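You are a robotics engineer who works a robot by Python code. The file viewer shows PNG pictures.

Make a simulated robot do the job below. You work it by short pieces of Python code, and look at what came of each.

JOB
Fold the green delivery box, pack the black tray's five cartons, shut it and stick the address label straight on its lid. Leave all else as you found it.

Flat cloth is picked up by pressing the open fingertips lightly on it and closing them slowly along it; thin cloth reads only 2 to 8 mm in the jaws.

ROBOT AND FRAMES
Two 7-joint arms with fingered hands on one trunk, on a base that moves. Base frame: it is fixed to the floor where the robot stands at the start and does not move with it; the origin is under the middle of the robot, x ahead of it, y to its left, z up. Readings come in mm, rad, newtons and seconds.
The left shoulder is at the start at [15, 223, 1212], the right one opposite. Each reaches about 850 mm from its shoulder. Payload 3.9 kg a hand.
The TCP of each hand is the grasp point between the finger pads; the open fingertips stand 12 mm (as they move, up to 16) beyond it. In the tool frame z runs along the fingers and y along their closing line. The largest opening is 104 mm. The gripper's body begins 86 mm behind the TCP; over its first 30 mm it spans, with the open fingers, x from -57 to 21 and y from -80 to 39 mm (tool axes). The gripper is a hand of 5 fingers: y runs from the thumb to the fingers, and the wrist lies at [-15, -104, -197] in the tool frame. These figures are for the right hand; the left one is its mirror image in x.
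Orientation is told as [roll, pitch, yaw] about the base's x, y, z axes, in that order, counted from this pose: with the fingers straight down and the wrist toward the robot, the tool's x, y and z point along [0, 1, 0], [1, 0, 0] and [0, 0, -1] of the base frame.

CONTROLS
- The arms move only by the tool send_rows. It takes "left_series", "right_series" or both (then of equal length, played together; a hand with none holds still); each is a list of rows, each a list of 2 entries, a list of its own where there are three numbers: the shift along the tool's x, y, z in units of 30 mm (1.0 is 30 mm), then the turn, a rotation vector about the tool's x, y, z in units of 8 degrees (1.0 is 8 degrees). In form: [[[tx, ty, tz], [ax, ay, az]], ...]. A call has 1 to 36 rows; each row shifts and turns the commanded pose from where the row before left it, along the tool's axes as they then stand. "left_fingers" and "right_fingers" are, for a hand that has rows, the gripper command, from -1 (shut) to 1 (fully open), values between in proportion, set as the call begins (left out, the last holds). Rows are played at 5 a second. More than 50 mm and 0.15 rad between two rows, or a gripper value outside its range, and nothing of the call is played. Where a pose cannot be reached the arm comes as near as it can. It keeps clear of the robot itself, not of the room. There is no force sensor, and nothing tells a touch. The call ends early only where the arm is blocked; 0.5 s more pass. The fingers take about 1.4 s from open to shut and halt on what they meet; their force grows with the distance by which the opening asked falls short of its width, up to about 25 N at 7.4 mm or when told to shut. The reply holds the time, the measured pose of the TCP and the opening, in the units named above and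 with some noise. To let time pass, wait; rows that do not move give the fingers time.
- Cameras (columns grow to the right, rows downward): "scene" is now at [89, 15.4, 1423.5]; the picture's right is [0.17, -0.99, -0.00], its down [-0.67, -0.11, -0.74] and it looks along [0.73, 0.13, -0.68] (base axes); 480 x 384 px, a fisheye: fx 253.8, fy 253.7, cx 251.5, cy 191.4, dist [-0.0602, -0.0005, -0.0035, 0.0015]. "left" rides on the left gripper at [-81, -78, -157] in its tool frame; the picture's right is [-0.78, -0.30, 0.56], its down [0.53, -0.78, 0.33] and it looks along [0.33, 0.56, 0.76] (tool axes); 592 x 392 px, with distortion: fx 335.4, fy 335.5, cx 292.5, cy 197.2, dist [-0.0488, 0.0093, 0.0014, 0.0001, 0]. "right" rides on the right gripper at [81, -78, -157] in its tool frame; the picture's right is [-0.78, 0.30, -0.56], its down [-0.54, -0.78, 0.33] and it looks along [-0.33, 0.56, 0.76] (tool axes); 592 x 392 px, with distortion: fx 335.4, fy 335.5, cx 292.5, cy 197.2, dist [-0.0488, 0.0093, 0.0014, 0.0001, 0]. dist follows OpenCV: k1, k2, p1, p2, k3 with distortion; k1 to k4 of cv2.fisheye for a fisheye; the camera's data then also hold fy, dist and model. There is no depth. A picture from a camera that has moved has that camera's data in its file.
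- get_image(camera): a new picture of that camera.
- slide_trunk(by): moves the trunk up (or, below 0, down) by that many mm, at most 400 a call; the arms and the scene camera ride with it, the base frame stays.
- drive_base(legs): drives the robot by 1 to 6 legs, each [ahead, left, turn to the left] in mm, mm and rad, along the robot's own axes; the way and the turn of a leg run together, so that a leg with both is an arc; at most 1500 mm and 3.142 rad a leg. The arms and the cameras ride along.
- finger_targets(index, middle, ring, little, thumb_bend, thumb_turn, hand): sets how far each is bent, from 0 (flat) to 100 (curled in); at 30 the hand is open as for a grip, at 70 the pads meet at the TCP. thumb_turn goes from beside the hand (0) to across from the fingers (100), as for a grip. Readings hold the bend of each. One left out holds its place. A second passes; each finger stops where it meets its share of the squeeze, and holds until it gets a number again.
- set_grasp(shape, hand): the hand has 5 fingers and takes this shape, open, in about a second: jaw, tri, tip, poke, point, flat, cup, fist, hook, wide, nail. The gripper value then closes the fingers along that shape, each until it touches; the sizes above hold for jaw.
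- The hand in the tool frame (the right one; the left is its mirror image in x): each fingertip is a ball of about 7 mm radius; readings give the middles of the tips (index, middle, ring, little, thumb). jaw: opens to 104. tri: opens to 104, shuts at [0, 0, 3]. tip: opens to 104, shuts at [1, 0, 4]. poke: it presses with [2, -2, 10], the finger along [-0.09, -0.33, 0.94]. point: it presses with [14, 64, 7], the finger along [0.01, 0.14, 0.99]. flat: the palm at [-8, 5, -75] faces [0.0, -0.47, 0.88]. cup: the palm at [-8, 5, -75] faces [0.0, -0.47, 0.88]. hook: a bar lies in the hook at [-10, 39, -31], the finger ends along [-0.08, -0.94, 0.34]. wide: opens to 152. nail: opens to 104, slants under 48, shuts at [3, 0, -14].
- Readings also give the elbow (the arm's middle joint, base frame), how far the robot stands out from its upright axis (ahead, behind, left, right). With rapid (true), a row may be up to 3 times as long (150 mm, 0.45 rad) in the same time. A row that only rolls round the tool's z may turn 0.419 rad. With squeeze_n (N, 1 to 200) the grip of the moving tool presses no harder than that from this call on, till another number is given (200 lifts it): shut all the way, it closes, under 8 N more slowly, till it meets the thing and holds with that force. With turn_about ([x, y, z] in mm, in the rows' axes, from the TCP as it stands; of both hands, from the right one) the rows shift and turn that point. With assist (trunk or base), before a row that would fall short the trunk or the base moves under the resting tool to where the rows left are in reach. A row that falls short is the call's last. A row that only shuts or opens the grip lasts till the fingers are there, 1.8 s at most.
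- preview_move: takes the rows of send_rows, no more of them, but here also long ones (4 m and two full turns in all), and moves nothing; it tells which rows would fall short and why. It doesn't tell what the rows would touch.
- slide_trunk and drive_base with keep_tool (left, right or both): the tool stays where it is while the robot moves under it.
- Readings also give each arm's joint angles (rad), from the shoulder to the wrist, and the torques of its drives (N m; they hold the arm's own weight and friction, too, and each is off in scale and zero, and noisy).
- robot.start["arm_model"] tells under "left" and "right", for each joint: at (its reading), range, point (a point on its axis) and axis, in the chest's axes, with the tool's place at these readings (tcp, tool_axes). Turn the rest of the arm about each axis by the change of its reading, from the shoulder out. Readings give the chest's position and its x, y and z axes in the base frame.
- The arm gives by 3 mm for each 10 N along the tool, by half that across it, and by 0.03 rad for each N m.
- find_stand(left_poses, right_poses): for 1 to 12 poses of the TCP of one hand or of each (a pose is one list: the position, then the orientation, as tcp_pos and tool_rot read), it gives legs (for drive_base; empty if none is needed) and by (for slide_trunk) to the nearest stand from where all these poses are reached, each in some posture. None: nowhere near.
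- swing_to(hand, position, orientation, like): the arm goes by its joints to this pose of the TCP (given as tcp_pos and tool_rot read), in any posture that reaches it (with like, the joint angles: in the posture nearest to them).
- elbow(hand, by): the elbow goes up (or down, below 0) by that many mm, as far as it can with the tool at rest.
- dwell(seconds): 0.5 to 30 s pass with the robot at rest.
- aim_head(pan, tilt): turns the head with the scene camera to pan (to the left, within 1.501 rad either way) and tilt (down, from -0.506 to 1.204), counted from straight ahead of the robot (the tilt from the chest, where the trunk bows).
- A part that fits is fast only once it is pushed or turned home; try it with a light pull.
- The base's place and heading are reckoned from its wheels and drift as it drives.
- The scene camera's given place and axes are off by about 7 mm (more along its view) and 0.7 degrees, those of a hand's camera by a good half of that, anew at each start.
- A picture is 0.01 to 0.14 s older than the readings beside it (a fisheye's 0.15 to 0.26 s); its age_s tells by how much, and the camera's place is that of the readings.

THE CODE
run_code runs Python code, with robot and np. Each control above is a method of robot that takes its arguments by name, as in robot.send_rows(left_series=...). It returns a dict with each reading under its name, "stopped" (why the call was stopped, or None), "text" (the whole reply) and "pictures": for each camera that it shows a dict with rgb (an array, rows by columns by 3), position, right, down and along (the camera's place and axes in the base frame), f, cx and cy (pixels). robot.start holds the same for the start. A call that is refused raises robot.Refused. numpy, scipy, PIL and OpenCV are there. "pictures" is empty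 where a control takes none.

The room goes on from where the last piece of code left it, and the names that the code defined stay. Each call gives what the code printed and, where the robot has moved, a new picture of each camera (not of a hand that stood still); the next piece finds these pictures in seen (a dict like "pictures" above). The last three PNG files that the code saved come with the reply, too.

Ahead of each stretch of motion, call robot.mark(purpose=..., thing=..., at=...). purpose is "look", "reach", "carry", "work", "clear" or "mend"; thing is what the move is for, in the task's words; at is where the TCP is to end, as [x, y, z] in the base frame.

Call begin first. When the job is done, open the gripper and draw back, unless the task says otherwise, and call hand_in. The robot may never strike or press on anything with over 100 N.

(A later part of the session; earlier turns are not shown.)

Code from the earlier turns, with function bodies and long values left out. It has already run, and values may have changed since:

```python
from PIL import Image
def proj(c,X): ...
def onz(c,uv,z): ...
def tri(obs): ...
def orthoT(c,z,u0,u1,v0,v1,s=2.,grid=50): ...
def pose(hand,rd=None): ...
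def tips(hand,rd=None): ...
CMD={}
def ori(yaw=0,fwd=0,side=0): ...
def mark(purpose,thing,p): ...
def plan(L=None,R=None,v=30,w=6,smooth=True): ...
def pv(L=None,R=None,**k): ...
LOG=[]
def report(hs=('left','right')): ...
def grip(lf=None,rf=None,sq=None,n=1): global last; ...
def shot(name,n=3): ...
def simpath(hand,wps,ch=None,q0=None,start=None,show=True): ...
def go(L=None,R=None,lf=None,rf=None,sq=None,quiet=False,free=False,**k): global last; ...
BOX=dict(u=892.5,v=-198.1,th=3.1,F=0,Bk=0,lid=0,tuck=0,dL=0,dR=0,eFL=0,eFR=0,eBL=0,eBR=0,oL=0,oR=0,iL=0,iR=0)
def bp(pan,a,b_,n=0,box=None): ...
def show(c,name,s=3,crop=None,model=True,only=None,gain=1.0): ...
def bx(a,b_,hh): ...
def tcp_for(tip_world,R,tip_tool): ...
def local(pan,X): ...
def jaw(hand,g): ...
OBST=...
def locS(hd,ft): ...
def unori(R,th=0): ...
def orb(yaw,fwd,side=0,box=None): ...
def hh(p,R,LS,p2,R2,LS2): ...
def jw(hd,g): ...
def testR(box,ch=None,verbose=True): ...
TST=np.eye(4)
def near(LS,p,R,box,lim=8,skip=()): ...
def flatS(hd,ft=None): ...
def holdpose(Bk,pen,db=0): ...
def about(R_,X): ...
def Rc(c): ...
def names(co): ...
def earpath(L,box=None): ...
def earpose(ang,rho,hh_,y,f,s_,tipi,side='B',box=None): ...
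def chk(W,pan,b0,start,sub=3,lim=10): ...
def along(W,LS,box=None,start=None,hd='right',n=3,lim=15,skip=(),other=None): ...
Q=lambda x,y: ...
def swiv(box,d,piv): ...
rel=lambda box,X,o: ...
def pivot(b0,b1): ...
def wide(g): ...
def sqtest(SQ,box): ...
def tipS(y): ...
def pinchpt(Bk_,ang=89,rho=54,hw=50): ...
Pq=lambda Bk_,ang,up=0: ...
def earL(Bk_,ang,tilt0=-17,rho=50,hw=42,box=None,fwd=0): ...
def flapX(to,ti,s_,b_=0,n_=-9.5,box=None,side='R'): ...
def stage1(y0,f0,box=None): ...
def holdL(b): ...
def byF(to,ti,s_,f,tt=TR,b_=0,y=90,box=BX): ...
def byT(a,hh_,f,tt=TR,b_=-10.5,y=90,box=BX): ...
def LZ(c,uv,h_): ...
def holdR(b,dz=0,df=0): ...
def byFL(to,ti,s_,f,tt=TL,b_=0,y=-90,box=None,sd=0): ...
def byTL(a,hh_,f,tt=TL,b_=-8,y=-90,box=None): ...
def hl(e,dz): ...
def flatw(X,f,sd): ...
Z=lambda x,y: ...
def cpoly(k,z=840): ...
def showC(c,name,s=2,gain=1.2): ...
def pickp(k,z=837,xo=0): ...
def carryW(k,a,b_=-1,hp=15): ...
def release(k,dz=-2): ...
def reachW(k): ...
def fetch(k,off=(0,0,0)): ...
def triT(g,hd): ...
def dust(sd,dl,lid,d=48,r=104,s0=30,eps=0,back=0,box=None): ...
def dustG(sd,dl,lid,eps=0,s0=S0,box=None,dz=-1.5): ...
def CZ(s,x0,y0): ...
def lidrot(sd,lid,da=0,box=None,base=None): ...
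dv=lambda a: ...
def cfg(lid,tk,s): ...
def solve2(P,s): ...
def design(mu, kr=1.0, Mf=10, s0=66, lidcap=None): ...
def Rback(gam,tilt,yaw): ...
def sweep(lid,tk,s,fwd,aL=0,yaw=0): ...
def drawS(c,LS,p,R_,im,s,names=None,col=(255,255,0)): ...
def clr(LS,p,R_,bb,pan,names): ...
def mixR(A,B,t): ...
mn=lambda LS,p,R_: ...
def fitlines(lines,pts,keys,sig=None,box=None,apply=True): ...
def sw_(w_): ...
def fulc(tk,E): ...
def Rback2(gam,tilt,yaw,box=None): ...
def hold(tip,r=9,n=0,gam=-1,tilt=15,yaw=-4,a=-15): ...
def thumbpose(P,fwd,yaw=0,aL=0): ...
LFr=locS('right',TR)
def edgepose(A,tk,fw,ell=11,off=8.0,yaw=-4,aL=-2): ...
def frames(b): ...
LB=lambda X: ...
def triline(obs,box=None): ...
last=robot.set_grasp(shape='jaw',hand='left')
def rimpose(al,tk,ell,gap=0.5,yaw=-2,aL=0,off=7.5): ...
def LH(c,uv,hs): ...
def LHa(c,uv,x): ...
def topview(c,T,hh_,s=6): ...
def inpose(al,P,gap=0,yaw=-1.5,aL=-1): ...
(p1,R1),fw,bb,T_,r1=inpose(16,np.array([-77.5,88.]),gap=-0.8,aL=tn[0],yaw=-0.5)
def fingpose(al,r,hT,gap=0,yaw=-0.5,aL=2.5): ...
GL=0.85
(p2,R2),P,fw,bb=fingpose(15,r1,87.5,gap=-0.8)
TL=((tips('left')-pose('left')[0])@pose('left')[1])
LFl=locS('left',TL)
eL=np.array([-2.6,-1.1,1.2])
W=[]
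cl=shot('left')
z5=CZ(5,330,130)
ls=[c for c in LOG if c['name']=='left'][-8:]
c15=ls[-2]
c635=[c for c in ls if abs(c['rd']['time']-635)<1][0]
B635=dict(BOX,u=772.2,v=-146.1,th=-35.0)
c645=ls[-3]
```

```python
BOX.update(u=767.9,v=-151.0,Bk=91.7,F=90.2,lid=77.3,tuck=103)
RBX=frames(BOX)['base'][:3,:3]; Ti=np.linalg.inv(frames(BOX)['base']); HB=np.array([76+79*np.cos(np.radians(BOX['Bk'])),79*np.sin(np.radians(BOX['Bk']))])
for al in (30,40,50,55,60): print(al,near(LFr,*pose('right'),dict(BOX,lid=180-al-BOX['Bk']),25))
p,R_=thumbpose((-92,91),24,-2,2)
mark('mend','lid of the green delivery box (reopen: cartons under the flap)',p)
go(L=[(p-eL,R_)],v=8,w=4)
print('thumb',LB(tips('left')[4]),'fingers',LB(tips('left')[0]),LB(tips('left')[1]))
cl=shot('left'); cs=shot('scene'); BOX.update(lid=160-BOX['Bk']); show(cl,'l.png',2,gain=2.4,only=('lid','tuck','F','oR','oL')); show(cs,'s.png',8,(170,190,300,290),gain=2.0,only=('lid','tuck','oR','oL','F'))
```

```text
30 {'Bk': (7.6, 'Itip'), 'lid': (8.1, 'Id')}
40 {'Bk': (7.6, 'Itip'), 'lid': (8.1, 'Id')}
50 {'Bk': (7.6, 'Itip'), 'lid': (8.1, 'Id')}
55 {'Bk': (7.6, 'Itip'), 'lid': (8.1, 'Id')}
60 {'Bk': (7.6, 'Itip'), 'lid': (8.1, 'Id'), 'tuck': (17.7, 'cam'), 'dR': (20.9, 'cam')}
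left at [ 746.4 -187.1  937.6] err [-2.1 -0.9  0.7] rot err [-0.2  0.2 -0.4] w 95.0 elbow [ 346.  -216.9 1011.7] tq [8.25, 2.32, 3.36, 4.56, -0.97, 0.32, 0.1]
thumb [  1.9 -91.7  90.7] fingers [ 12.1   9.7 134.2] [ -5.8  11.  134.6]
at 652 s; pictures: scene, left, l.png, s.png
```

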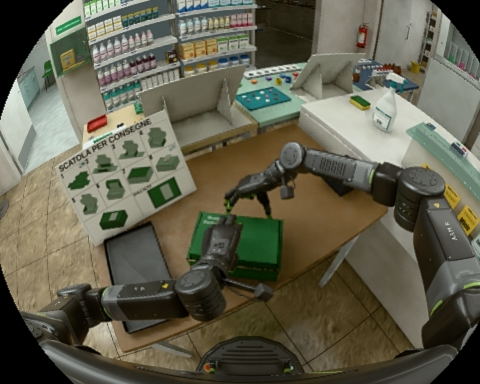

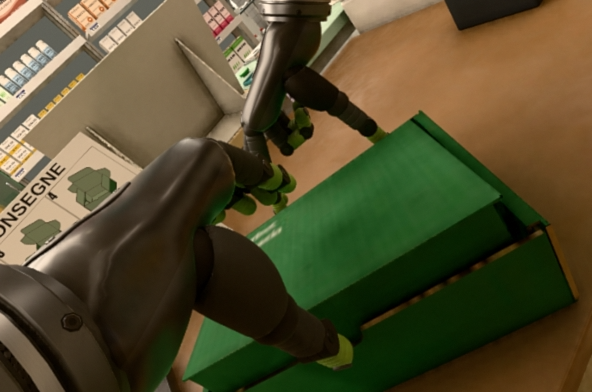

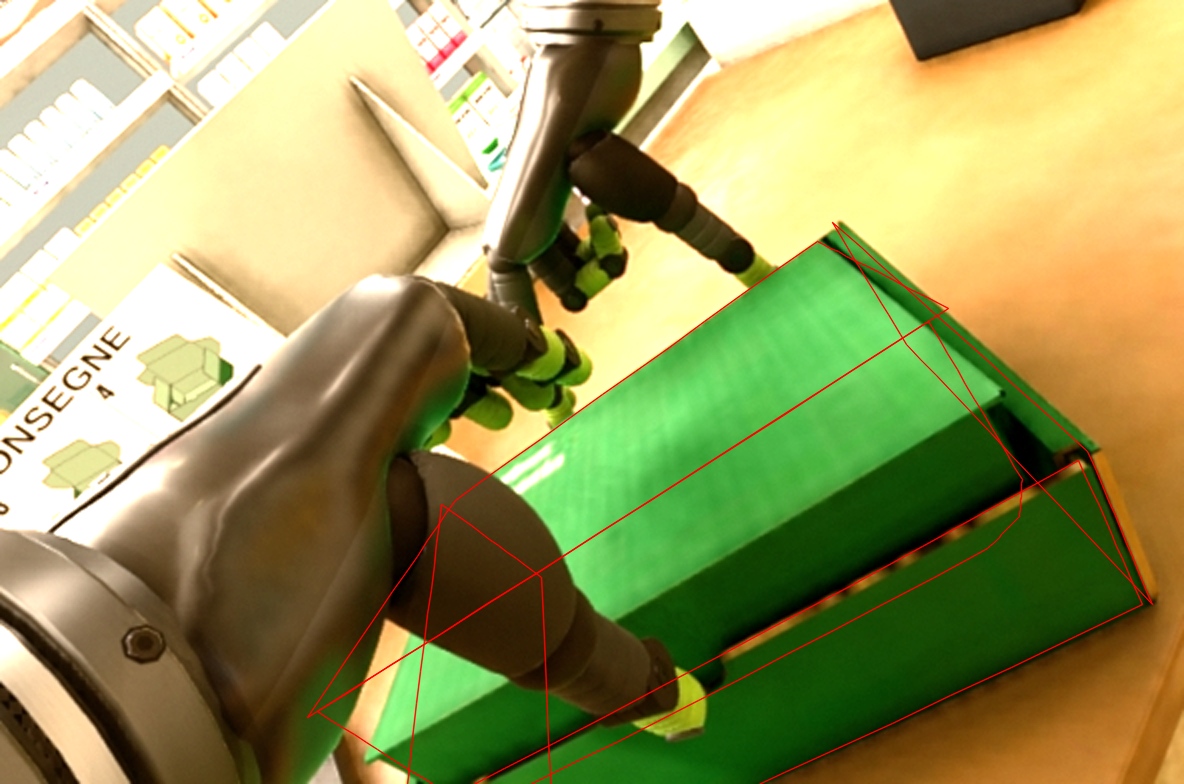

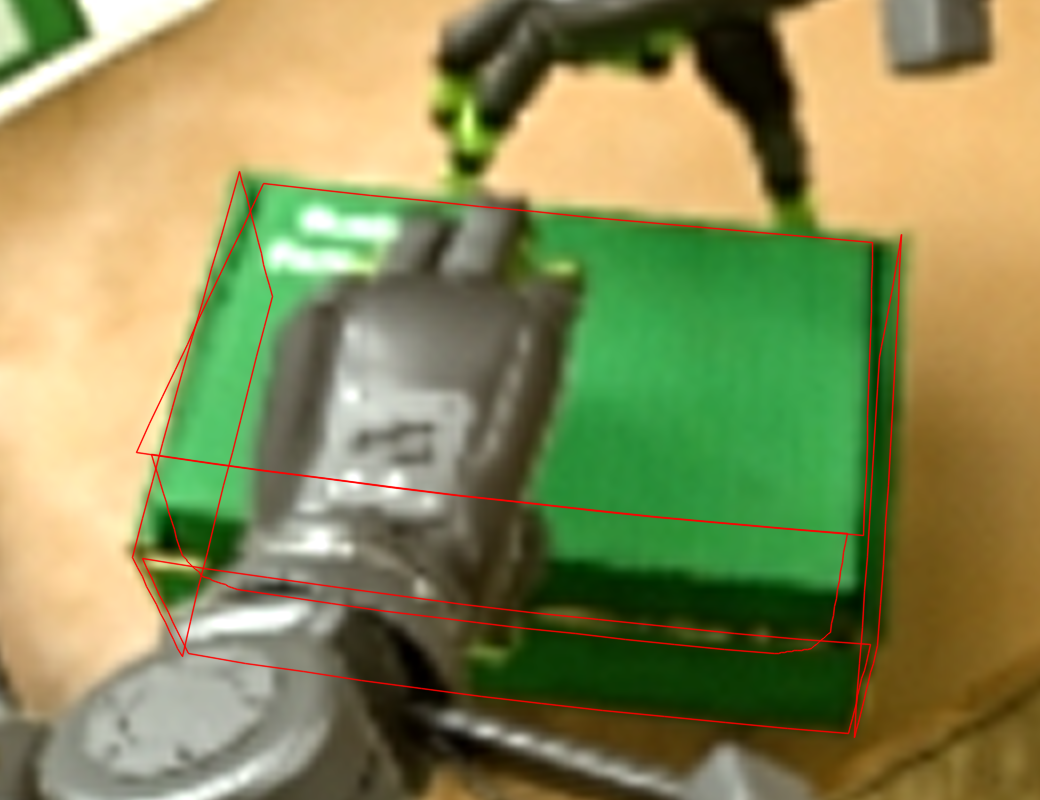

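```python
import inspect
shot('cur')
print(BOX)
report(['left','right']) if False else None
print(pose('left')[0], pose('right')[0])
show('scene','/tmp/s.png',scale=2)
show('left','/tmp/l.png',scale=2)
show('right','/tmp/r.png',scale=2)
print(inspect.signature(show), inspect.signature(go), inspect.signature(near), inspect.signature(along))
```

```text
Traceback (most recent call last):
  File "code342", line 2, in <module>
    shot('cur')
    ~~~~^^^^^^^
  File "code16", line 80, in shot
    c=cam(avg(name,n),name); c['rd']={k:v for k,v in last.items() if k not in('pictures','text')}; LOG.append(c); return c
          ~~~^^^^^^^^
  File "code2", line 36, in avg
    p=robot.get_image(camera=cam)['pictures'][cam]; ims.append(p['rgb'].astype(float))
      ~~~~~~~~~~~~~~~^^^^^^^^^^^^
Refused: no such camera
at 652 s; pictures: none, as the robot has not moved
```

```python
import inspect
cs=shot('scene'); cl=shot('left'); cr=shot('right')
print(BOX)
print(pose('left')[0], pose('right')[0])
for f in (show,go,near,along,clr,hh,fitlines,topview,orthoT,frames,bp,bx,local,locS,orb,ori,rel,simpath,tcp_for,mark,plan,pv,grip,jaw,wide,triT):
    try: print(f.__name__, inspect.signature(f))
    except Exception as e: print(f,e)
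show(cs,'/tmp/s.png',scale=2)
show(cl,'/tmp/l.png',scale=2)
show(cr,'/tmp/r.png',scale=2)
```

```text
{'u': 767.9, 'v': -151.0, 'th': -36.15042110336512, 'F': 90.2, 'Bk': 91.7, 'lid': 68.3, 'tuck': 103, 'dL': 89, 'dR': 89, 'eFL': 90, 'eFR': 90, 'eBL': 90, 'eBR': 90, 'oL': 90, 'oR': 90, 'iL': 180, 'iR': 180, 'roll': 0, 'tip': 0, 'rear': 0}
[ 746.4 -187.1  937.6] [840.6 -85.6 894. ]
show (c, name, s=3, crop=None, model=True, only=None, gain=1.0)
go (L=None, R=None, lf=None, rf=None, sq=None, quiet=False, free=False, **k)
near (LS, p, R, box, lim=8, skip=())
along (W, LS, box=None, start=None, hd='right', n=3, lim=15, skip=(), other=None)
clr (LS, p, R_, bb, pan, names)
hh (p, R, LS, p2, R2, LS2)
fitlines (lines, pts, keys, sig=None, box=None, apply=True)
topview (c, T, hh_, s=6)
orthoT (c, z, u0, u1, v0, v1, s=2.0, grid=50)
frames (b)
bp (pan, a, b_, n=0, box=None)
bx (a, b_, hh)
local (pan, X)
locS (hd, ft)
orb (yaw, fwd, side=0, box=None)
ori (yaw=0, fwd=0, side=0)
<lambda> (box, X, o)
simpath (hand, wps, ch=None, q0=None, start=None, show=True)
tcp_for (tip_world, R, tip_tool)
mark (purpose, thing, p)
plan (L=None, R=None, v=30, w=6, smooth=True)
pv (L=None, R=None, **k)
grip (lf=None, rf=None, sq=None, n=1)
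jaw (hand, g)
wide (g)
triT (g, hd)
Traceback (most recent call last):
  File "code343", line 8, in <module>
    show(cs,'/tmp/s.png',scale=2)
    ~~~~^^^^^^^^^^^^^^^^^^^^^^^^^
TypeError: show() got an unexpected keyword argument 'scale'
at 655 s; pictures: none, as the robot has not moved
```

```python
BOX['lid']=77.5
show(cs,'/tmp/s.png',s=2,model=False)
show(cl,'/tmp/l.png',s=2,model=False)
show(cr,'/tmp/r.png',s=2,model=False)
```

```text
at 655 s; pictures: s.png, l.png, r.png
```

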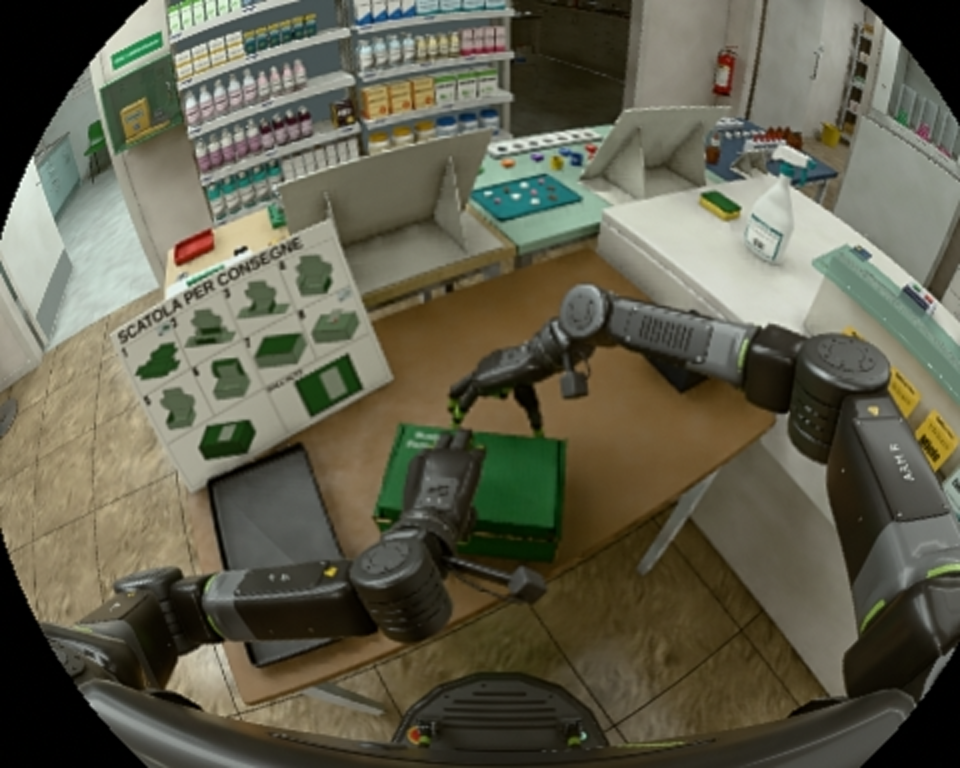

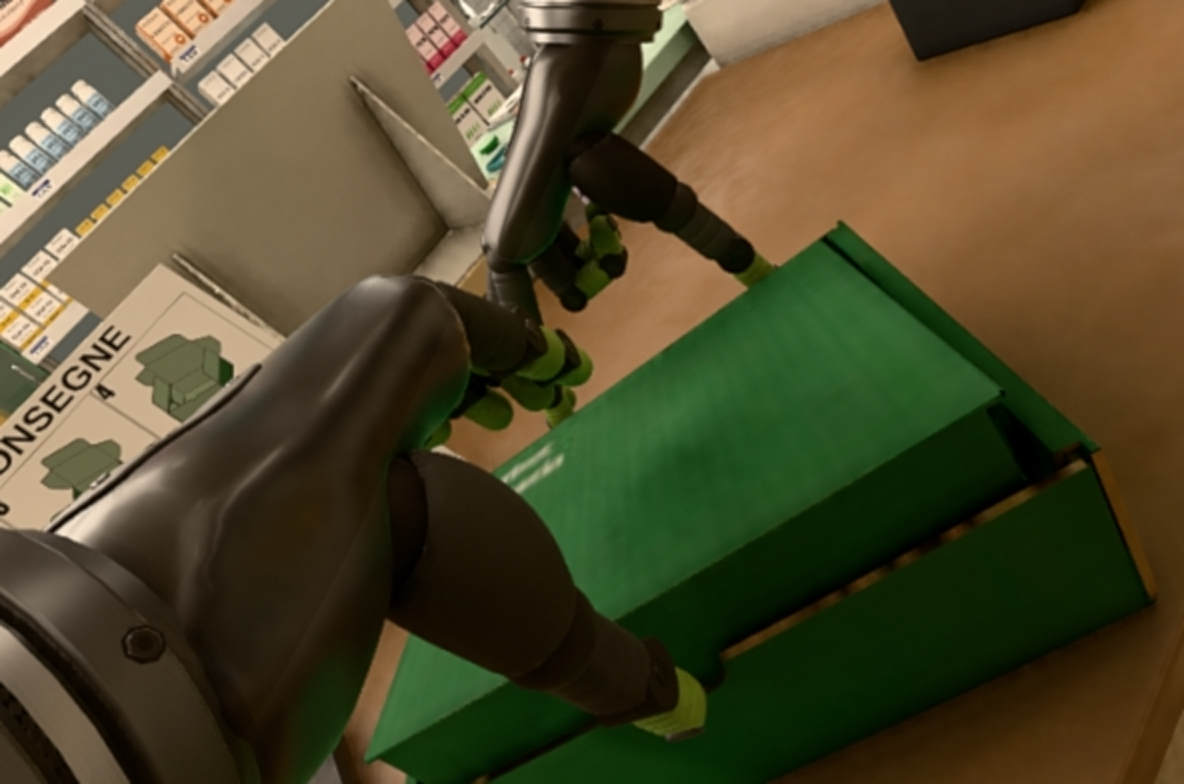

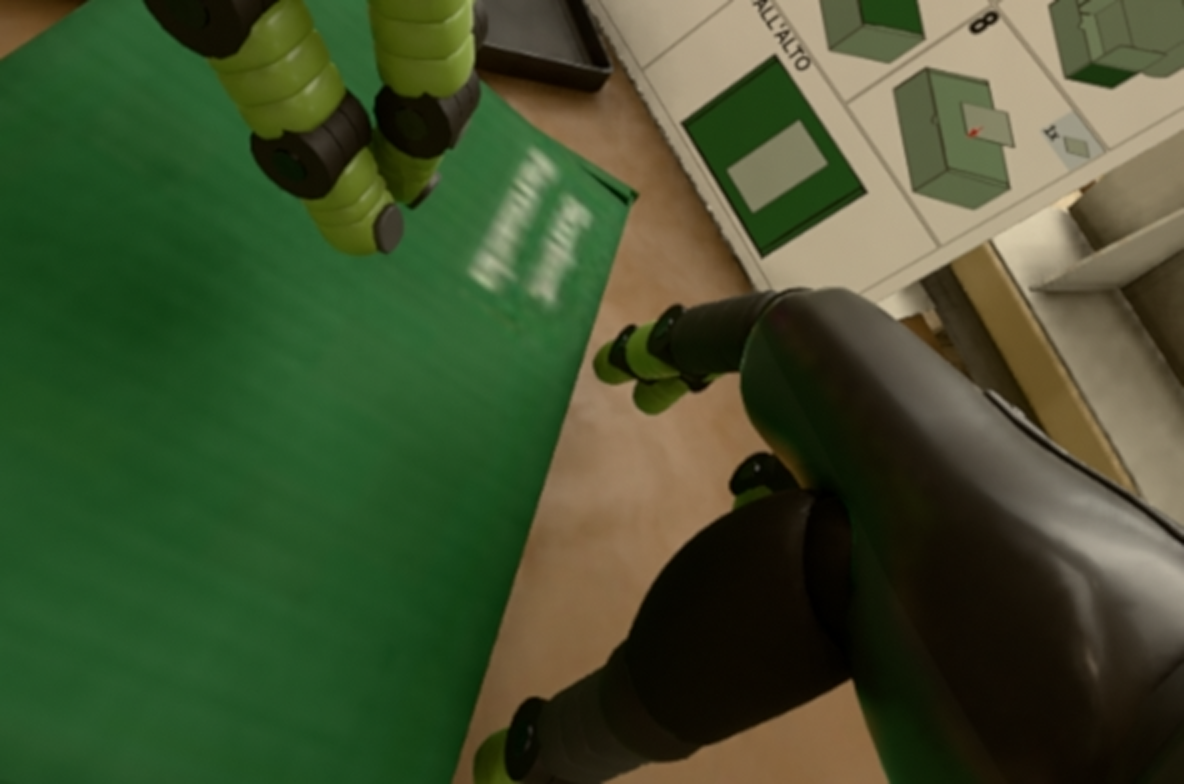

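```python
print(np.round(orb(0,0,30,BOX),2)); print(np.round(RBX,2))
for hd in ('left','right'):
    p,R=pose(hd); print(hd,np.round(LB(p),1),unori(R,BOX['th']))
    print(np.round([LB(t) for t in tips(hd)],1))
print(np.round(jaw('left',10),1)); print(np.round(triT(10,'right'),1))
print(np.round(triT(104,'right'),1))
import dis
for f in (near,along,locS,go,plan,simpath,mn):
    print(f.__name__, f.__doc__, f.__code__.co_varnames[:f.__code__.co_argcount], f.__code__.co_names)
print(type(LFl), type(TL))
try: print(LFl.keys())
except Exception as e: print(e)
print(last.keys())
```

```text
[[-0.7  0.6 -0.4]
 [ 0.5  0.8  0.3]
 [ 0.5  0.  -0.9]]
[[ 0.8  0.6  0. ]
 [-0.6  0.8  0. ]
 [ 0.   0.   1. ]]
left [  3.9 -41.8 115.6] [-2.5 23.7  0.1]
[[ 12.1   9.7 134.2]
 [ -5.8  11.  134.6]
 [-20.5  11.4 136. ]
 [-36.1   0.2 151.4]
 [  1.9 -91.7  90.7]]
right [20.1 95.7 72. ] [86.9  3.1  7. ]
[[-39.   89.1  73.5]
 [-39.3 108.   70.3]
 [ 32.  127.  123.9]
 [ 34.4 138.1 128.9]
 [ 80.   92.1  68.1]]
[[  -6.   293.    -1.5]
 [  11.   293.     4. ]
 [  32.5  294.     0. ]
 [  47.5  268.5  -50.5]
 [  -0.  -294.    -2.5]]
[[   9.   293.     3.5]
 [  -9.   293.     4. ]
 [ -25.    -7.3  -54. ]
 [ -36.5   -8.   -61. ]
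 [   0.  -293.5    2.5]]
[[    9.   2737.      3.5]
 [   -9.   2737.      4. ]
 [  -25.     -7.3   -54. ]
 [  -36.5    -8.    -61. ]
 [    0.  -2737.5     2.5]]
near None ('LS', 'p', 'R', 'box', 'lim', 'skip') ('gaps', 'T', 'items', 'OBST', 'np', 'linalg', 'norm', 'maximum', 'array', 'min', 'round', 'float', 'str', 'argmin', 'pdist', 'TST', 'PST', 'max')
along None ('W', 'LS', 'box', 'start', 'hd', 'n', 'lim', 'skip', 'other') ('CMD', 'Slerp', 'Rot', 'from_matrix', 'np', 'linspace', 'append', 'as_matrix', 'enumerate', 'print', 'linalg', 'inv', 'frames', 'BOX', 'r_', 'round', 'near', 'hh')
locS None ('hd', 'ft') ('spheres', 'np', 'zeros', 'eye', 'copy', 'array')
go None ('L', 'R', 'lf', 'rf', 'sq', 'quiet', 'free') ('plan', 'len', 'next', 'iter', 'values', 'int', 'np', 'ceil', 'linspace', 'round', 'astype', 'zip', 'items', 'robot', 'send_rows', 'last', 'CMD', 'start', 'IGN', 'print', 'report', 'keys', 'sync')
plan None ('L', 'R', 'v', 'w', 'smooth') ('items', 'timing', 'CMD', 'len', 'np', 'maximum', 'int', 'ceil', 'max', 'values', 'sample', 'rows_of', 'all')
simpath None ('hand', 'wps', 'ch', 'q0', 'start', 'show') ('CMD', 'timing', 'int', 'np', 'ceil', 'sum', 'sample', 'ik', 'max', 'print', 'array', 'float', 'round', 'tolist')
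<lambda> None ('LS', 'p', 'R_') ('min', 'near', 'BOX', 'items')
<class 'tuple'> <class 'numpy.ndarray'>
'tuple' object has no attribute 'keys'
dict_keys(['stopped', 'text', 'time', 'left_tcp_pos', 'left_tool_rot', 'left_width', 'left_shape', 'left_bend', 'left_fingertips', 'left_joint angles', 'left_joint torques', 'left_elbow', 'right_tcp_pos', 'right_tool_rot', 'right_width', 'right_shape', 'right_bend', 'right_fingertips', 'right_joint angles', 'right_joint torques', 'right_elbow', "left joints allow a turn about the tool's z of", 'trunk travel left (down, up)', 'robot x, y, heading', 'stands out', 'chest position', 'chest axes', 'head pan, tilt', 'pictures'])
at 655 s; pictures: none, as the robot has not moved
```

```python
gL=-0.75; gR=-0.75
fL=jaw('left',gL); fR=triT(gR,'right')
print(np.round(fL,1)); print(np.round(fR,1))
LSl=locS('left',fL); LSr=locS('right',fR)
RLs=orb(0,12,-35,BOX); RRs=orb(0,12,35,BOX)
bc,hc=-52,50
def sidepose(hd,a,b=bc,h_=hc):
    R_=RLs if hd=='left' else RRs; f=fL if hd=='left' else fR
    return (tcp_for(bx(a,b,h_),R_,f[0]),R_)
for hd,a,f,LS in (('left',-125,fL,LSl),('right',125,fR,LSr)):
    p,R_=sidepose(hd,a)
    print(hd,np.round(p),np.round([LB(p+R_@t) for t in f]))
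    print(near(LS,p,R_,BOX,lim=20))
# approach paths
pL0,RL0=CMD['left']; pR0,RR0=CMD['right']
WL=[(bx(-50,-48,140),mixR(RL0,RLs,0.35)),(bx(-135,-56,112),mixR(RL0,RLs,0.85)),sidepose('left',-139)]
WR=[(bx(95,108,100),mixR(RR0,RRs,0.2)),(bx(170,45,100),mixR(RR0,RRs,0.6)),sidepose('right',141)]
print('L open'); along(WL[:1],locS('left',jaw('left',0.85)),hd='left',lim=20)
print('L shut'); along(WL,LSl,hd='left',lim=20)
print('R open'); along(WR[:1],locS('right',triT(1,'right')),hd='right',lim=20)
print('R shut'); along(WR,LSr,hd='right',lim=20)
simpath('left',WL); simpath('right',WR)
```

```text
[[ -6.   13.5   3.9]
 [ 11.   13.5   4. ]
 [ 27.1  14.5   0. ]
 [ 42.1  15.9 -12.9]
 [ -0.  -14.5   2.9]]
[[  9.   13.5   3.5]
 [ -9.   13.5   4. ]
 [-25.   -7.3 -54. ]
 [-36.5  -8.  -61. ]
 [  0.  -14.    2.5]]
left [ 623. -126.  869.] [[-125.  -52.   50.]
 [-139.  -50.   40.]
 [-154.  -48.   35.]
 [-174.  -47.   37.]
 [-130.  -79.   42.]]
{'F': (8.0, 'Ttip'), 'eFL': (2.7, 'Itip'), 'dL': (9.5, 'Itip'), 'oL': (0.7, 'Itip'), 'iL': (6.2, 'Itip')}
right [ 838. -283.  867.] [[125. -52.  50.]
 [140. -50.  40.]
 [186. -78.  73.]
 [199. -79.  72.]
 [133. -78.  40.]]
{'F': (10.3, 'Ttip'), 'eFR': (2.7, 'Itip'), 'dR': (9.5, 'Itip'), 'oR': (0.7, 'Itip'), 'iR': (6.2, 'Itip')}
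L open
* [  5. -40. 115.] {'F': (12.0, 'Ttip'), 'lid': (11.6, 'Td'), 'tuck': (10.8, 'Ttip')} 
  [-13. -43. 123.] {'lid': (14.4, 'Td'), 'tuck': (13.7, 'Ttip')} 
  [-32. -45. 132.] {'lid': (16.9, 'Ttip'), 'tuck': (16.9, 'Ttip')} 
* [-50. -48. 140.] {} 
L shut
* [  5. -40. 115.] {'lid': (-4.9, 'Ttip'), 'tuck': (4.7, 'Td')} 
  [-13. -43. 123.] {'lid': (3.1, 'Ttip'), 'tuck': (9.8, 'Td')} 
  [-32. -45. 132.] {'lid': (11.0, 'Ttip'), 'tuck': (13.7, 'Ttip')} 
* [-50. -48. 140.] {'lid': (19.0, 'Ttip'), 'tuck': (19.7, 'Ttip')} 
  [-78. -51. 131.] {'lid': (9.8, 'Ttip'), 'tuck': (10.4, 'Ttip'), 'dL': (19.3, 'Rtip')} 
  [-107.  -53.  121.] {'lid': (0.7, 'Ttip'), 'tuck': (1.9, 'Ttip'), 'dL': (1.8, 'Ttip')} 
* [-135.  -56.  112.] {'lid': (17.2, 'Itip'), 'dL': (17.2, 'Itip')} 
  [-139.  -59.   90.] {'F': (16.2, 'Ttip'), 'lid': (18.4, 'Itip'), 'eFL': (16.2, 'Ttip'), 'dL': (16.9, 'Itip'), 'oL': (12.6, 'Itip'), 'iL': (19.1, 'Itip')} 
  [-142.  -62.   69.] {'F': (18.0, 'Ttip'), 'eFL': (13.0, 'Itip'), 'oL': (11.0, 'Itip'), 'iL': (16.5, 'Itip')} 
* [-146.  -65.   47.] {'eFL': (16.7, 'Itip'), 'oL': (14.7, 'Itip'), 'tray': (14, 'Ltip')} 
R open
* [22. 93. 73.] {'Bk': (4.7, 'Itip'), 'lid': (5.3, 'Id')} 
  [46. 98. 82.] {'Bk': (6.6, 'Ttip'), 'lid': (7.4, 'Ttip'), 'eBR': (10.3, 'Ttip'), 'dR': (8.5, 'Ttip'), 'oR': (8.2, 'Ttip'), 'iR': (8.7, 'Ttip')} 
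  [ 71. 103.  91.] {'Bk': (11.4, 'Ttip'), 'lid': (17.2, 'Ttip'), 'eBR': (12.7, 'Ttip'), 'dR': (17.8, 'Ttip'), 'oR': (7.3, 'Ttip'), 'iR': (14.9, 'Ttip')} 
* [ 95. 108. 100.] {} 
R shut
* [22. 93. 73.] {'Bk': (2.3, 'Itip'), 'lid': (3.0, 'Id')} 
  [46. 98. 82.] {'Bk': (9.1, 'Itip'), 'lid': (9.1, 'Itip')} 
  [ 71. 103.  91.] {'Bk': (18.2, 'Itip'), 'lid': (18.2, 'Itip')} 
* [ 95. 108. 100.] {} 
  [120.  87. 100.] {'Bk': (15.5, 'Ttip'), 'lid': (17.6, 'Itip'), 'eBR': (18.2, 'Ttip'), 'dR': (18.2, 'Itip'), 'oR': (13.1, 'Ttip')} 
  [145.  66. 100.] {'oR': (18.2, 'Itip')} 
* [170.  45. 100.] {} 
  [163.   8.  82.] {} 
  [157. -28.  63.] {} 
* [150. -65.  45.] {'eFR': (18.7, 'Itip'), 'oR': (16.7, 'Itip')} 
left [ 699.2 -160.3  962. ] err 0/0 worst 0 elbow [ 261. -199. 1066.] wrist [ 556. -257. 1104.] q [0.47, 0.82, -1.1, 2.37, -0.06, -1.18, 1.32]
left [ 625.9 -116.6  934. ] err 0/0 worst 0 elbow [ 167. -214. 1156.] wrist [ 453. -165. 1068.] q [0.37, 1.22, -1.0, 2.19, 0.19, -0.43, 1.49]
left [ 611.5 -117.4  868.9] err 0/0 worst 0 elbow [ 170. -228. 1130.] wrist [ 431. -152.  997.] q [0.24, 1.15, -0.98, 1.98, 0.09, -0.18, 1.54]
right [ 908.3 -119.8  922. ] err 0/0 worst 0 elbow [1070. -479. 1201.] wrist [1024. -198. 1096.] q [1.33, 0.59, -1.74, 1.31, 2.17, -0.64, -0.78]
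right [ 931.7 -214.9  922. ] err 0/0 worst 0 elbow [1108. -555. 1283.] wrist [1019. -359. 1069.] q [1.69, 0.85, -2.44, 1.85, 2.07, 0.2, -0.11]
right [ 851.1 -292.   866.9] err 0/0 worst 0 elbow [1097. -568. 1177.] wrist [ 873. -474.  995.] q [1.21, 0.84, -2.34, 2.17, 2.55, 1.06, -0.43]
at 655 s; pictures: none, as the robot has not moved
```

```python
bc,hc=-52,56
def sidepose(hd,a,b=None,h_=None):
    b=bc if b is None else b; h_=hc if h_ is None else h_
    R_=RLs if hd=='left' else RRs; f=fL if hd=='left' else fR
    return (tcp_for(bx(a,b,h_),R_,f[0]),R_)
WL=[(bx(-45,-48,145),mixR(RL0,RLs,0.35)),(bx(-135,-58,130),mixR(RL0,RLs,0.85)),(sidepose('left',-137,h_=72)),sidepose('left',-131)]
WR=[(bx(95,112,102),mixR(RR0,RRs,0.2)),(bx(170,45,100),mixR(RR0,RRs,0.6)),sidepose('right',143,-42,62),sidepose('right',131)]
along(WL,LSl,hd='left',lim=12); along(WR,LSr,hd='right',lim=12)
robot.mark(purpose='mend',thing='green delivery box (tip it back so the cartons slide from under the tuck flap)',at=[float(x) for x in (TST[:3,:3]@WL[-1][0])]) if False else mark('mend','green delivery box',WL[-1][0])
go(L=WL,R=WR,lf=gL,rf=gR,v=24,w=7)
for hd in ('left','right'):
    print(hd,np.round([LB(t) for t in tips(hd)],1), np.round(pose(hd)[0]-CMD[hd][0],1), np.round(last[hd+'_joint torques'],2))
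```

```text
* [  5. -40. 115.] {'lid': (-4.9, 'Ttip'), 'tuck': (4.7, 'Td')} 
  [-12. -43. 125.] {'lid': (4.7, 'Ttip'), 'tuck': (11.2, 'Td')} 
  [-28. -45. 135.] {} 
* [-45. -48. 145.] {} 
  [-75. -51. 140.] {} 
  [-105.  -55.  135.] {} 
* [-135.  -58.  130.] {} 
  [-138.  -60.  110.] {} 
  [-141.  -63.   89.] {} 
* [-144.  -65.   69.] {} 
  [-142.  -65.   64.] {'oL': (10.7, 'Itip')} 
  [-140.  -65.   58.] {'eFL': (10.7, 'Itip'), 'oL': (8.7, 'Itip')} 
* [-138.  -65.   53.] {'eFL': (8.7, 'Itip'), 'oL': (6.7, 'Itip')} 
* [22. 93. 73.] {'Bk': (2.3, 'Itip'), 'lid': (3.0, 'Id')} 
  [46. 99. 83.] {'Bk': (10.5, 'Itip'), 'lid': (10.5, 'Itip')} 
  [ 71. 106.  92.] {} 
* [ 95. 112. 102.] {} 
  [120.  90. 101.] {} 
  [145.  67. 101.] {} 
* [170.  45. 100.] {} 
  [164.  12.  86.] {} 
  [158. -21.  71.] {} 
* [152. -55.  57.] {} 
  [148. -58.  55.] {} 
  [144. -61.  53.] {'oR': (10.7, 'Itip')} 
* [140. -65.  51.] {'eFR': (8.7, 'Itip'), 'oR': (6.7, 'Itip')} 
left at [ 616.1 -123.2  874.1] err [-1.9 -1.1 -0.8] rot err [ 0.1 -0.1 -0.2] w 12.3 elbow [ 168.6 -229.8 1126.6] tq [7.46, 10.16, 4.66, 3.14, -0.16, 0.63, -0.04]
right at [ 846.2 -285.5  871.5] err [ 3.1  0.6 -1.4] rot err [ 0.2 -0.  -0.1] w 12.0 elbow [1094.2 -587.8 1164.3] tq [13.48, 3.13, 5.92, 3.9, -1.05, 0.12, -0.01]
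left [[-132.7  -55.1   55. ]
 [-145.8  -52.5   44.8]
 [-160.9  -50.5   39.4]
 [-180.2  -48.3   41.8]
 [-136.3  -81.3   46.8]] [-1.9 -1.1 -0.8] [ 7.5 10.2  4.7  3.1 -0.2  0.6 -0. ]
right [[134.3 -49.2  53.8]
 [147.8 -46.3  44.4]
 [195.3 -76.3  77.3]
 [207.6 -76.3  77.1]
 [140.9 -75.4  44.1]] [ 3.1  0.6 -1.4] [13.5  3.1  5.9  3.9 -1.1  0.1 -0. ]
at 659 s; pictures: scene, right, left
```

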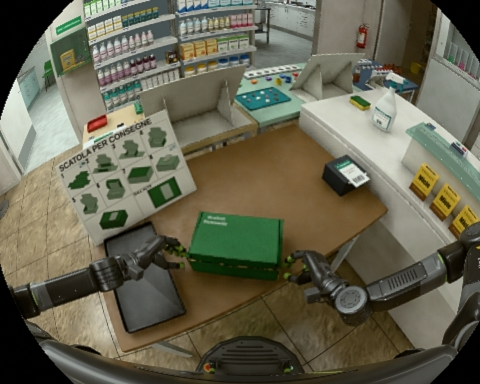

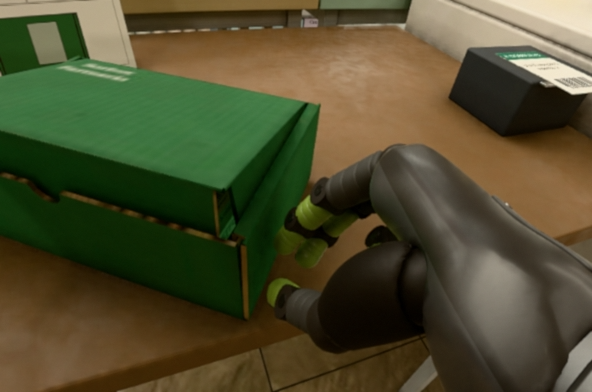

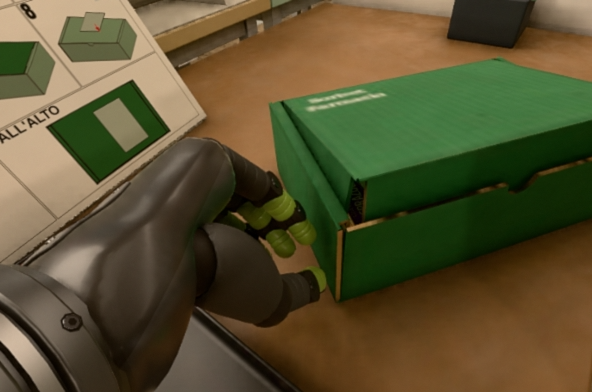

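```python
cs=shot('scene'); cl=shot('left'); cr=shot('right')
cs_lab,cr_lab,cl_lab=cs,cr,cl
show(cl,'/tmp/l.png',s=2,model=True,gain=1.4)
show(cr,'/tmp/r.png',s=2,model=True,gain=1.4)
show(cs,'/tmp/s.png',s=8,crop=(300,135,400,215),model=False)
```

```text
at 659 s; pictures: l.png, r.png, s.png
```

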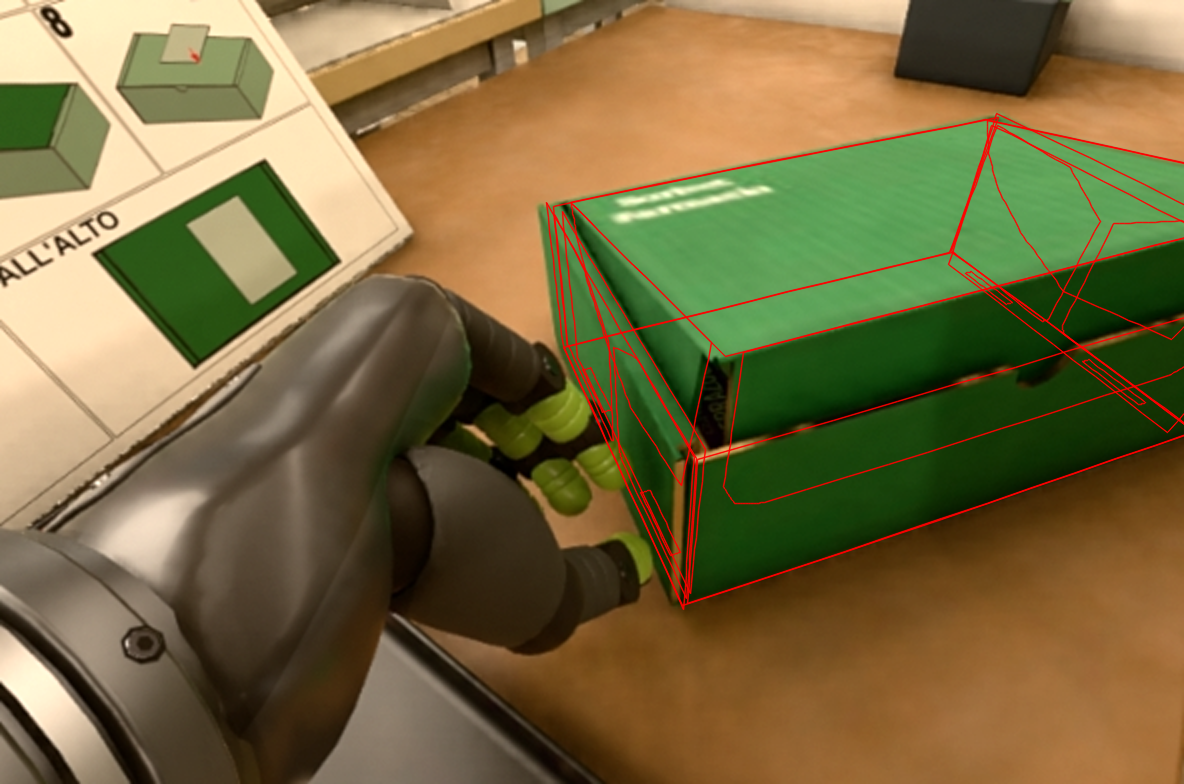

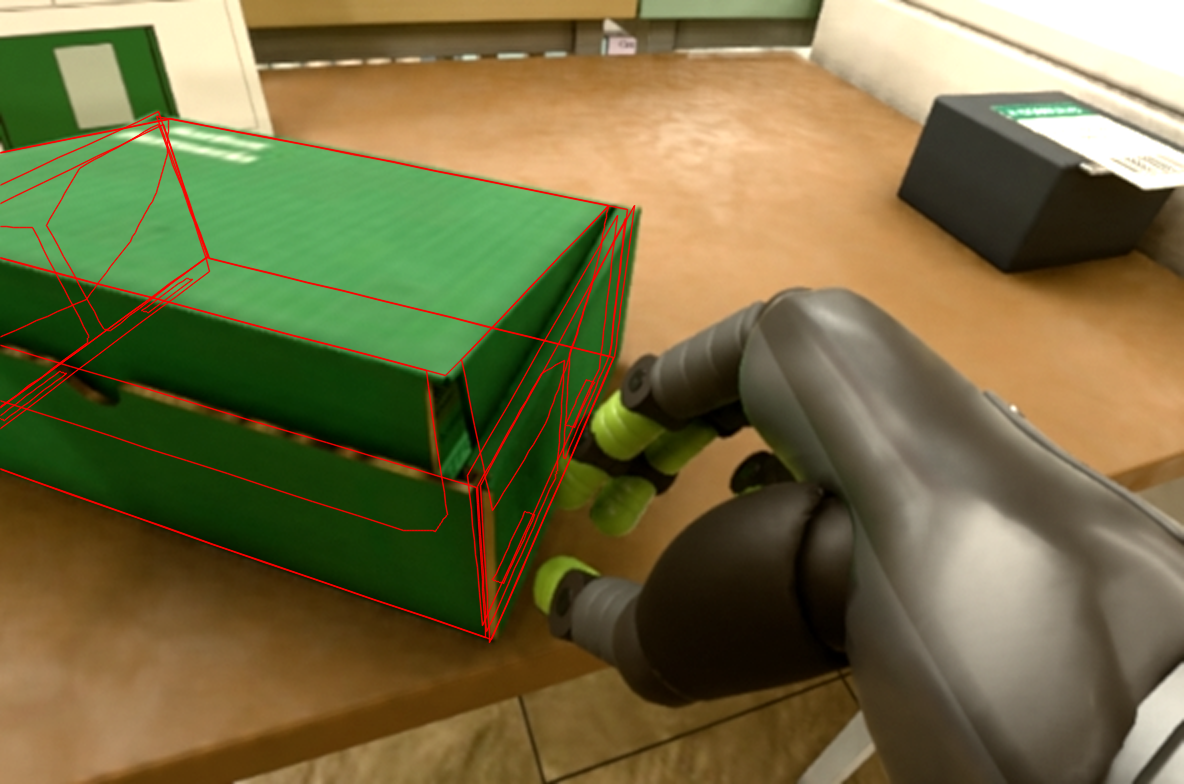

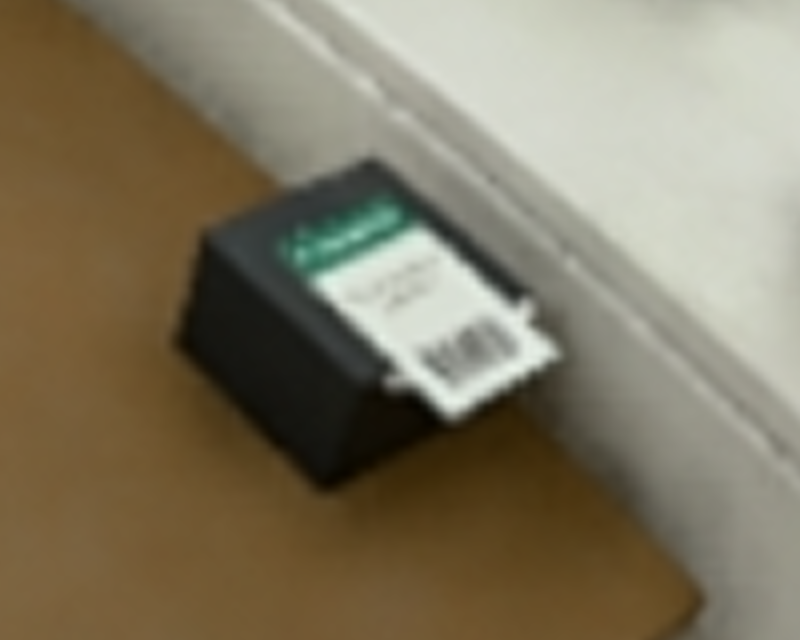

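```python
ea,eb,eh=RBX[:,0],RBX[:,1],RBX[:,2]
tq0={hd:np.array(last[hd+'_joint torques']) for hd in ('left','right')}
e0={hd:pose(hd)[0]-CMD[hd][0] for hd in ('left','right')}
pL=CMD['left'][0]+ea*8+eb*3; pR=CMD['right'][0]-ea*10-eb*3+eh*1
go(L=[(pL,RLs)],R=[(pR,RRs)],v=5)
for hd in ('left','right'):
    print(hd,np.round([LB(t) for t in tips(hd)][0],1), np.round(RBX.T@(pose(hd)[0]-CMD[hd][0]-e0[hd]),1), np.round(np.array(last[hd+'_joint torques'])-tq0[hd],2))
```

```text
left at [ 621.3 -123.2  875.3] err [-4.9  1.2  0.4] rot err [0.2 0.3 0.1] w 12.2 elbow [ 170.8 -227.8 1125.9] tq [6.3, 6.25, 4.15, 5.94, -0.01, 1.77, 0.09]
right at [ 837.5 -281.8  872.3] err [ 4.2  0.8 -1.6] rot err [ 0.1 -0.  -0.4] w 13.6 elbow [1093.8 -578.5 1157.9] tq [13.38, -1.22, 7.75, 5.91, -1.87, -0.52, 0.12]
left [-127.2  -51.9   56.7] [-3.8  0.1  1.2] [-1.2 -3.9 -0.5  2.8  0.1  1.1  0.1]
right [124.8 -54.9  54.3] [ 0.8  0.9 -0.2] [-0.1 -4.3  1.8  2.  -0.8 -0.6  0.1]
at 661 s; pictures: scene, right, left
```

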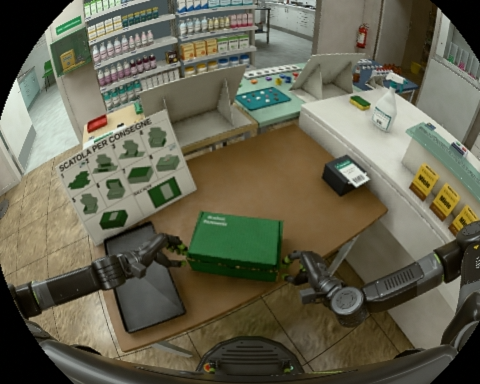

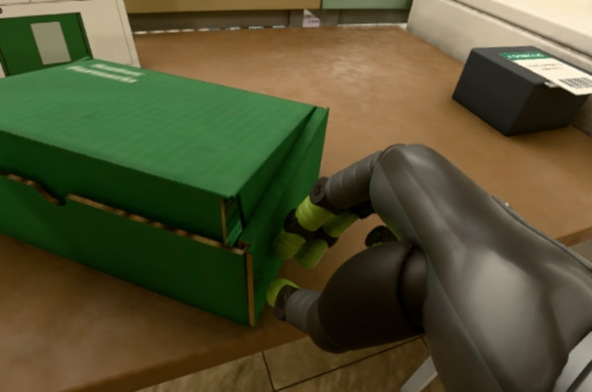

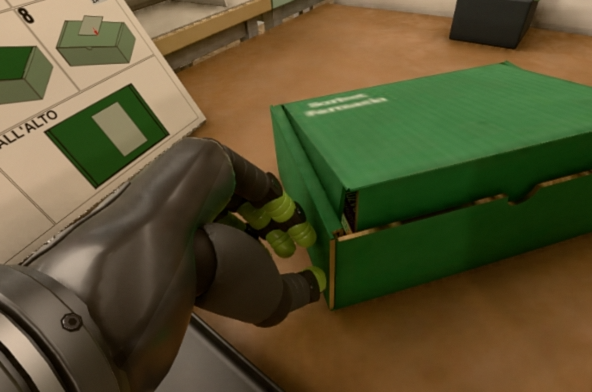

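```python
show(cr_lab,'/tmp/r.png',s=8,crop=(442,35,592,145),model=False,gain=0.9)
show(cs_lab,'/tmp/s.png',s=16,crop=(318,148,378,200),model=False,gain=0.9)
print(OBST)
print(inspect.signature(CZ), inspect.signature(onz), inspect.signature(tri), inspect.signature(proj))
```

```text
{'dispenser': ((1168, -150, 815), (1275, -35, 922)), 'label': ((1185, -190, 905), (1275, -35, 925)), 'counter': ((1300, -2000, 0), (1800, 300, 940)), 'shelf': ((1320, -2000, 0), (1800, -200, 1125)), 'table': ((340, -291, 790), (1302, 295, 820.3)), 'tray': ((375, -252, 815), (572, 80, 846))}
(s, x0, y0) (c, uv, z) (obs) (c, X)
at 661 s; pictures: r.png, s.png
```

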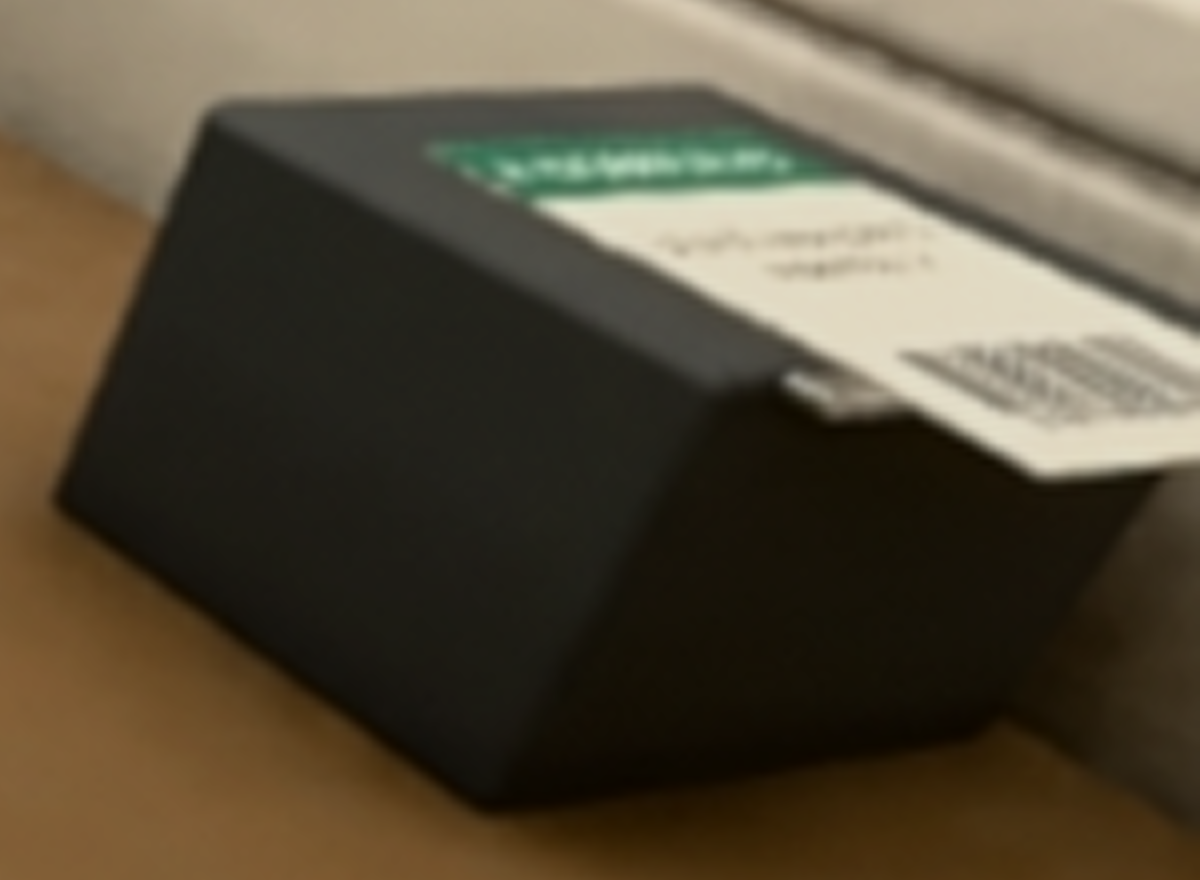

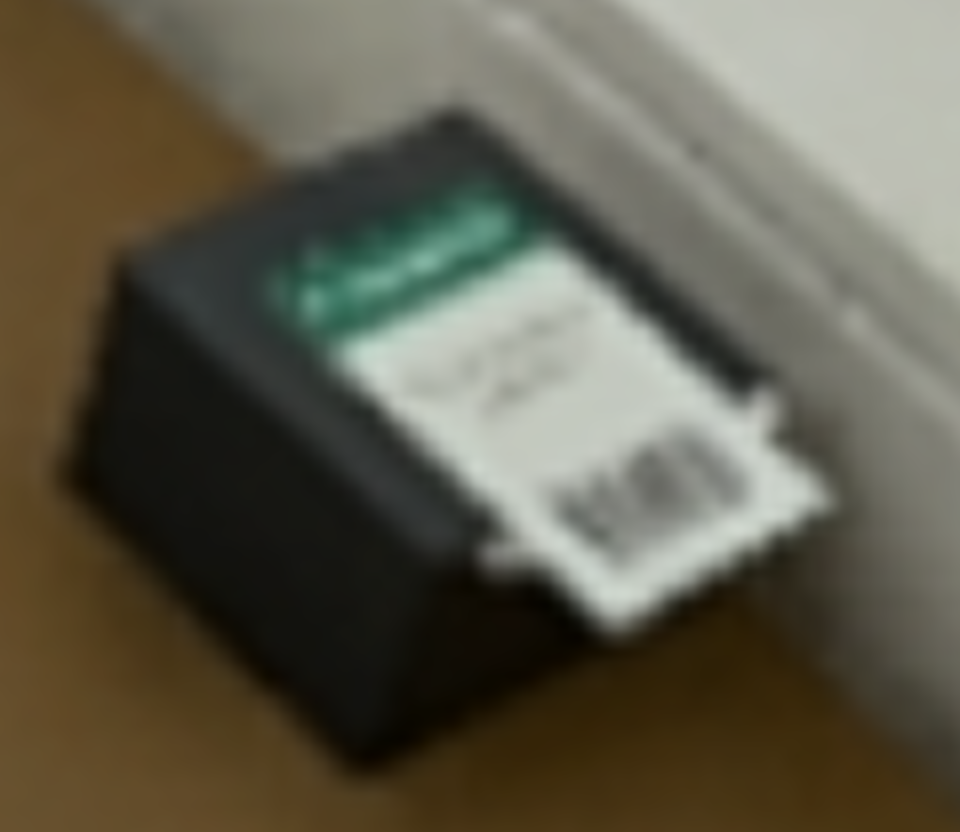

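```python
zr=CZ(8,442,35); zs=CZ(16,318,148)
print(zr(0,0) if True else 0)
pp={'lab_nl':((1040,478),(615,640)),'lab_hdrL':((530,200),(328,352)),'lab_hdrR':((865,181),(555,240)),'lab_fl':((425,148),(265,280)),'lab_fr':((760,128),(490,178)),
    'top_nl':((712,398),(425,560)),'top_fl':((208,108),(118,265)),'top_fr':((708,85),(455,103)),'bot_nl':((485,815),(360,782)),'bot_fl':((50,503),(58,475))}
for k,(a_,b_) in pp.items():
    r_=tri([(cr_lab,zr(*a_)),(cs_lab,zs(*b_))]); print(k,r_)
print(onz(cr_lab,zr(485,815),820.5),onz(cr_lab,zr(50,503),820.5),onz(cr_lab,zr(990,725),820.5))
print(onz(cs_lab,zs(360,782),820.5),onz(cs_lab,zs(58,475),820.5))
```

```text
[441.6  34.6]
lab_nl (array([1192.1, -179.5,  896.8]), [array([0.2, 0. ]), array([-0., -0.])])
lab_hdrL (array([1195.6,  -85.6,  896.9]), [array([-0.7, -0.2]), array([0.2, 0. ])])
lab_hdrR (array([1273.3,  -84.6,  897. ]), [array([-0.5, -0.2]), array([0.2, 0. ])])
lab_fl (array([1200.2,  -60.1,  895.2]), [array([-0.4, -0.1]), array([0.2, 0. ])])
lab_fr (array([1274.3,  -61.9,  897.3]), [array([-0.7, -0.2]), array([0.2, 0.1])])
top_nl (array([1176.5, -140. ,  891.1]), [array([-1.7, -0.5]), array([0.5, 0.2])])
top_fl (array([1172.4,  -40. ,  895.1]), [array([-0.2, -0.1]), array([0.1, 0. ])])
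top_fr (array([1288.7,  -37.8,  895.9]), [array([-1.3, -0.3]), array([0.4, 0.1])])
bot_nl (array([1178. , -142. ,  822.2]), [array([-0.1, -0.1]), array([0., 0.])])
bot_fl (array([1179.8,  -33.3,  820.6]), [array([-0.2, -0.1]), array([0.1, 0. ])])
[[1181.2 -140.1  820.5]] [[1180.2  -33.2  820.5]] [[1305.9 -136.8  820.5]]
[[1179.3 -141.   820.5]] [[1179.7  -33.1  820.5]]
at 661 s; pictures: none, as the robot has not moved
```

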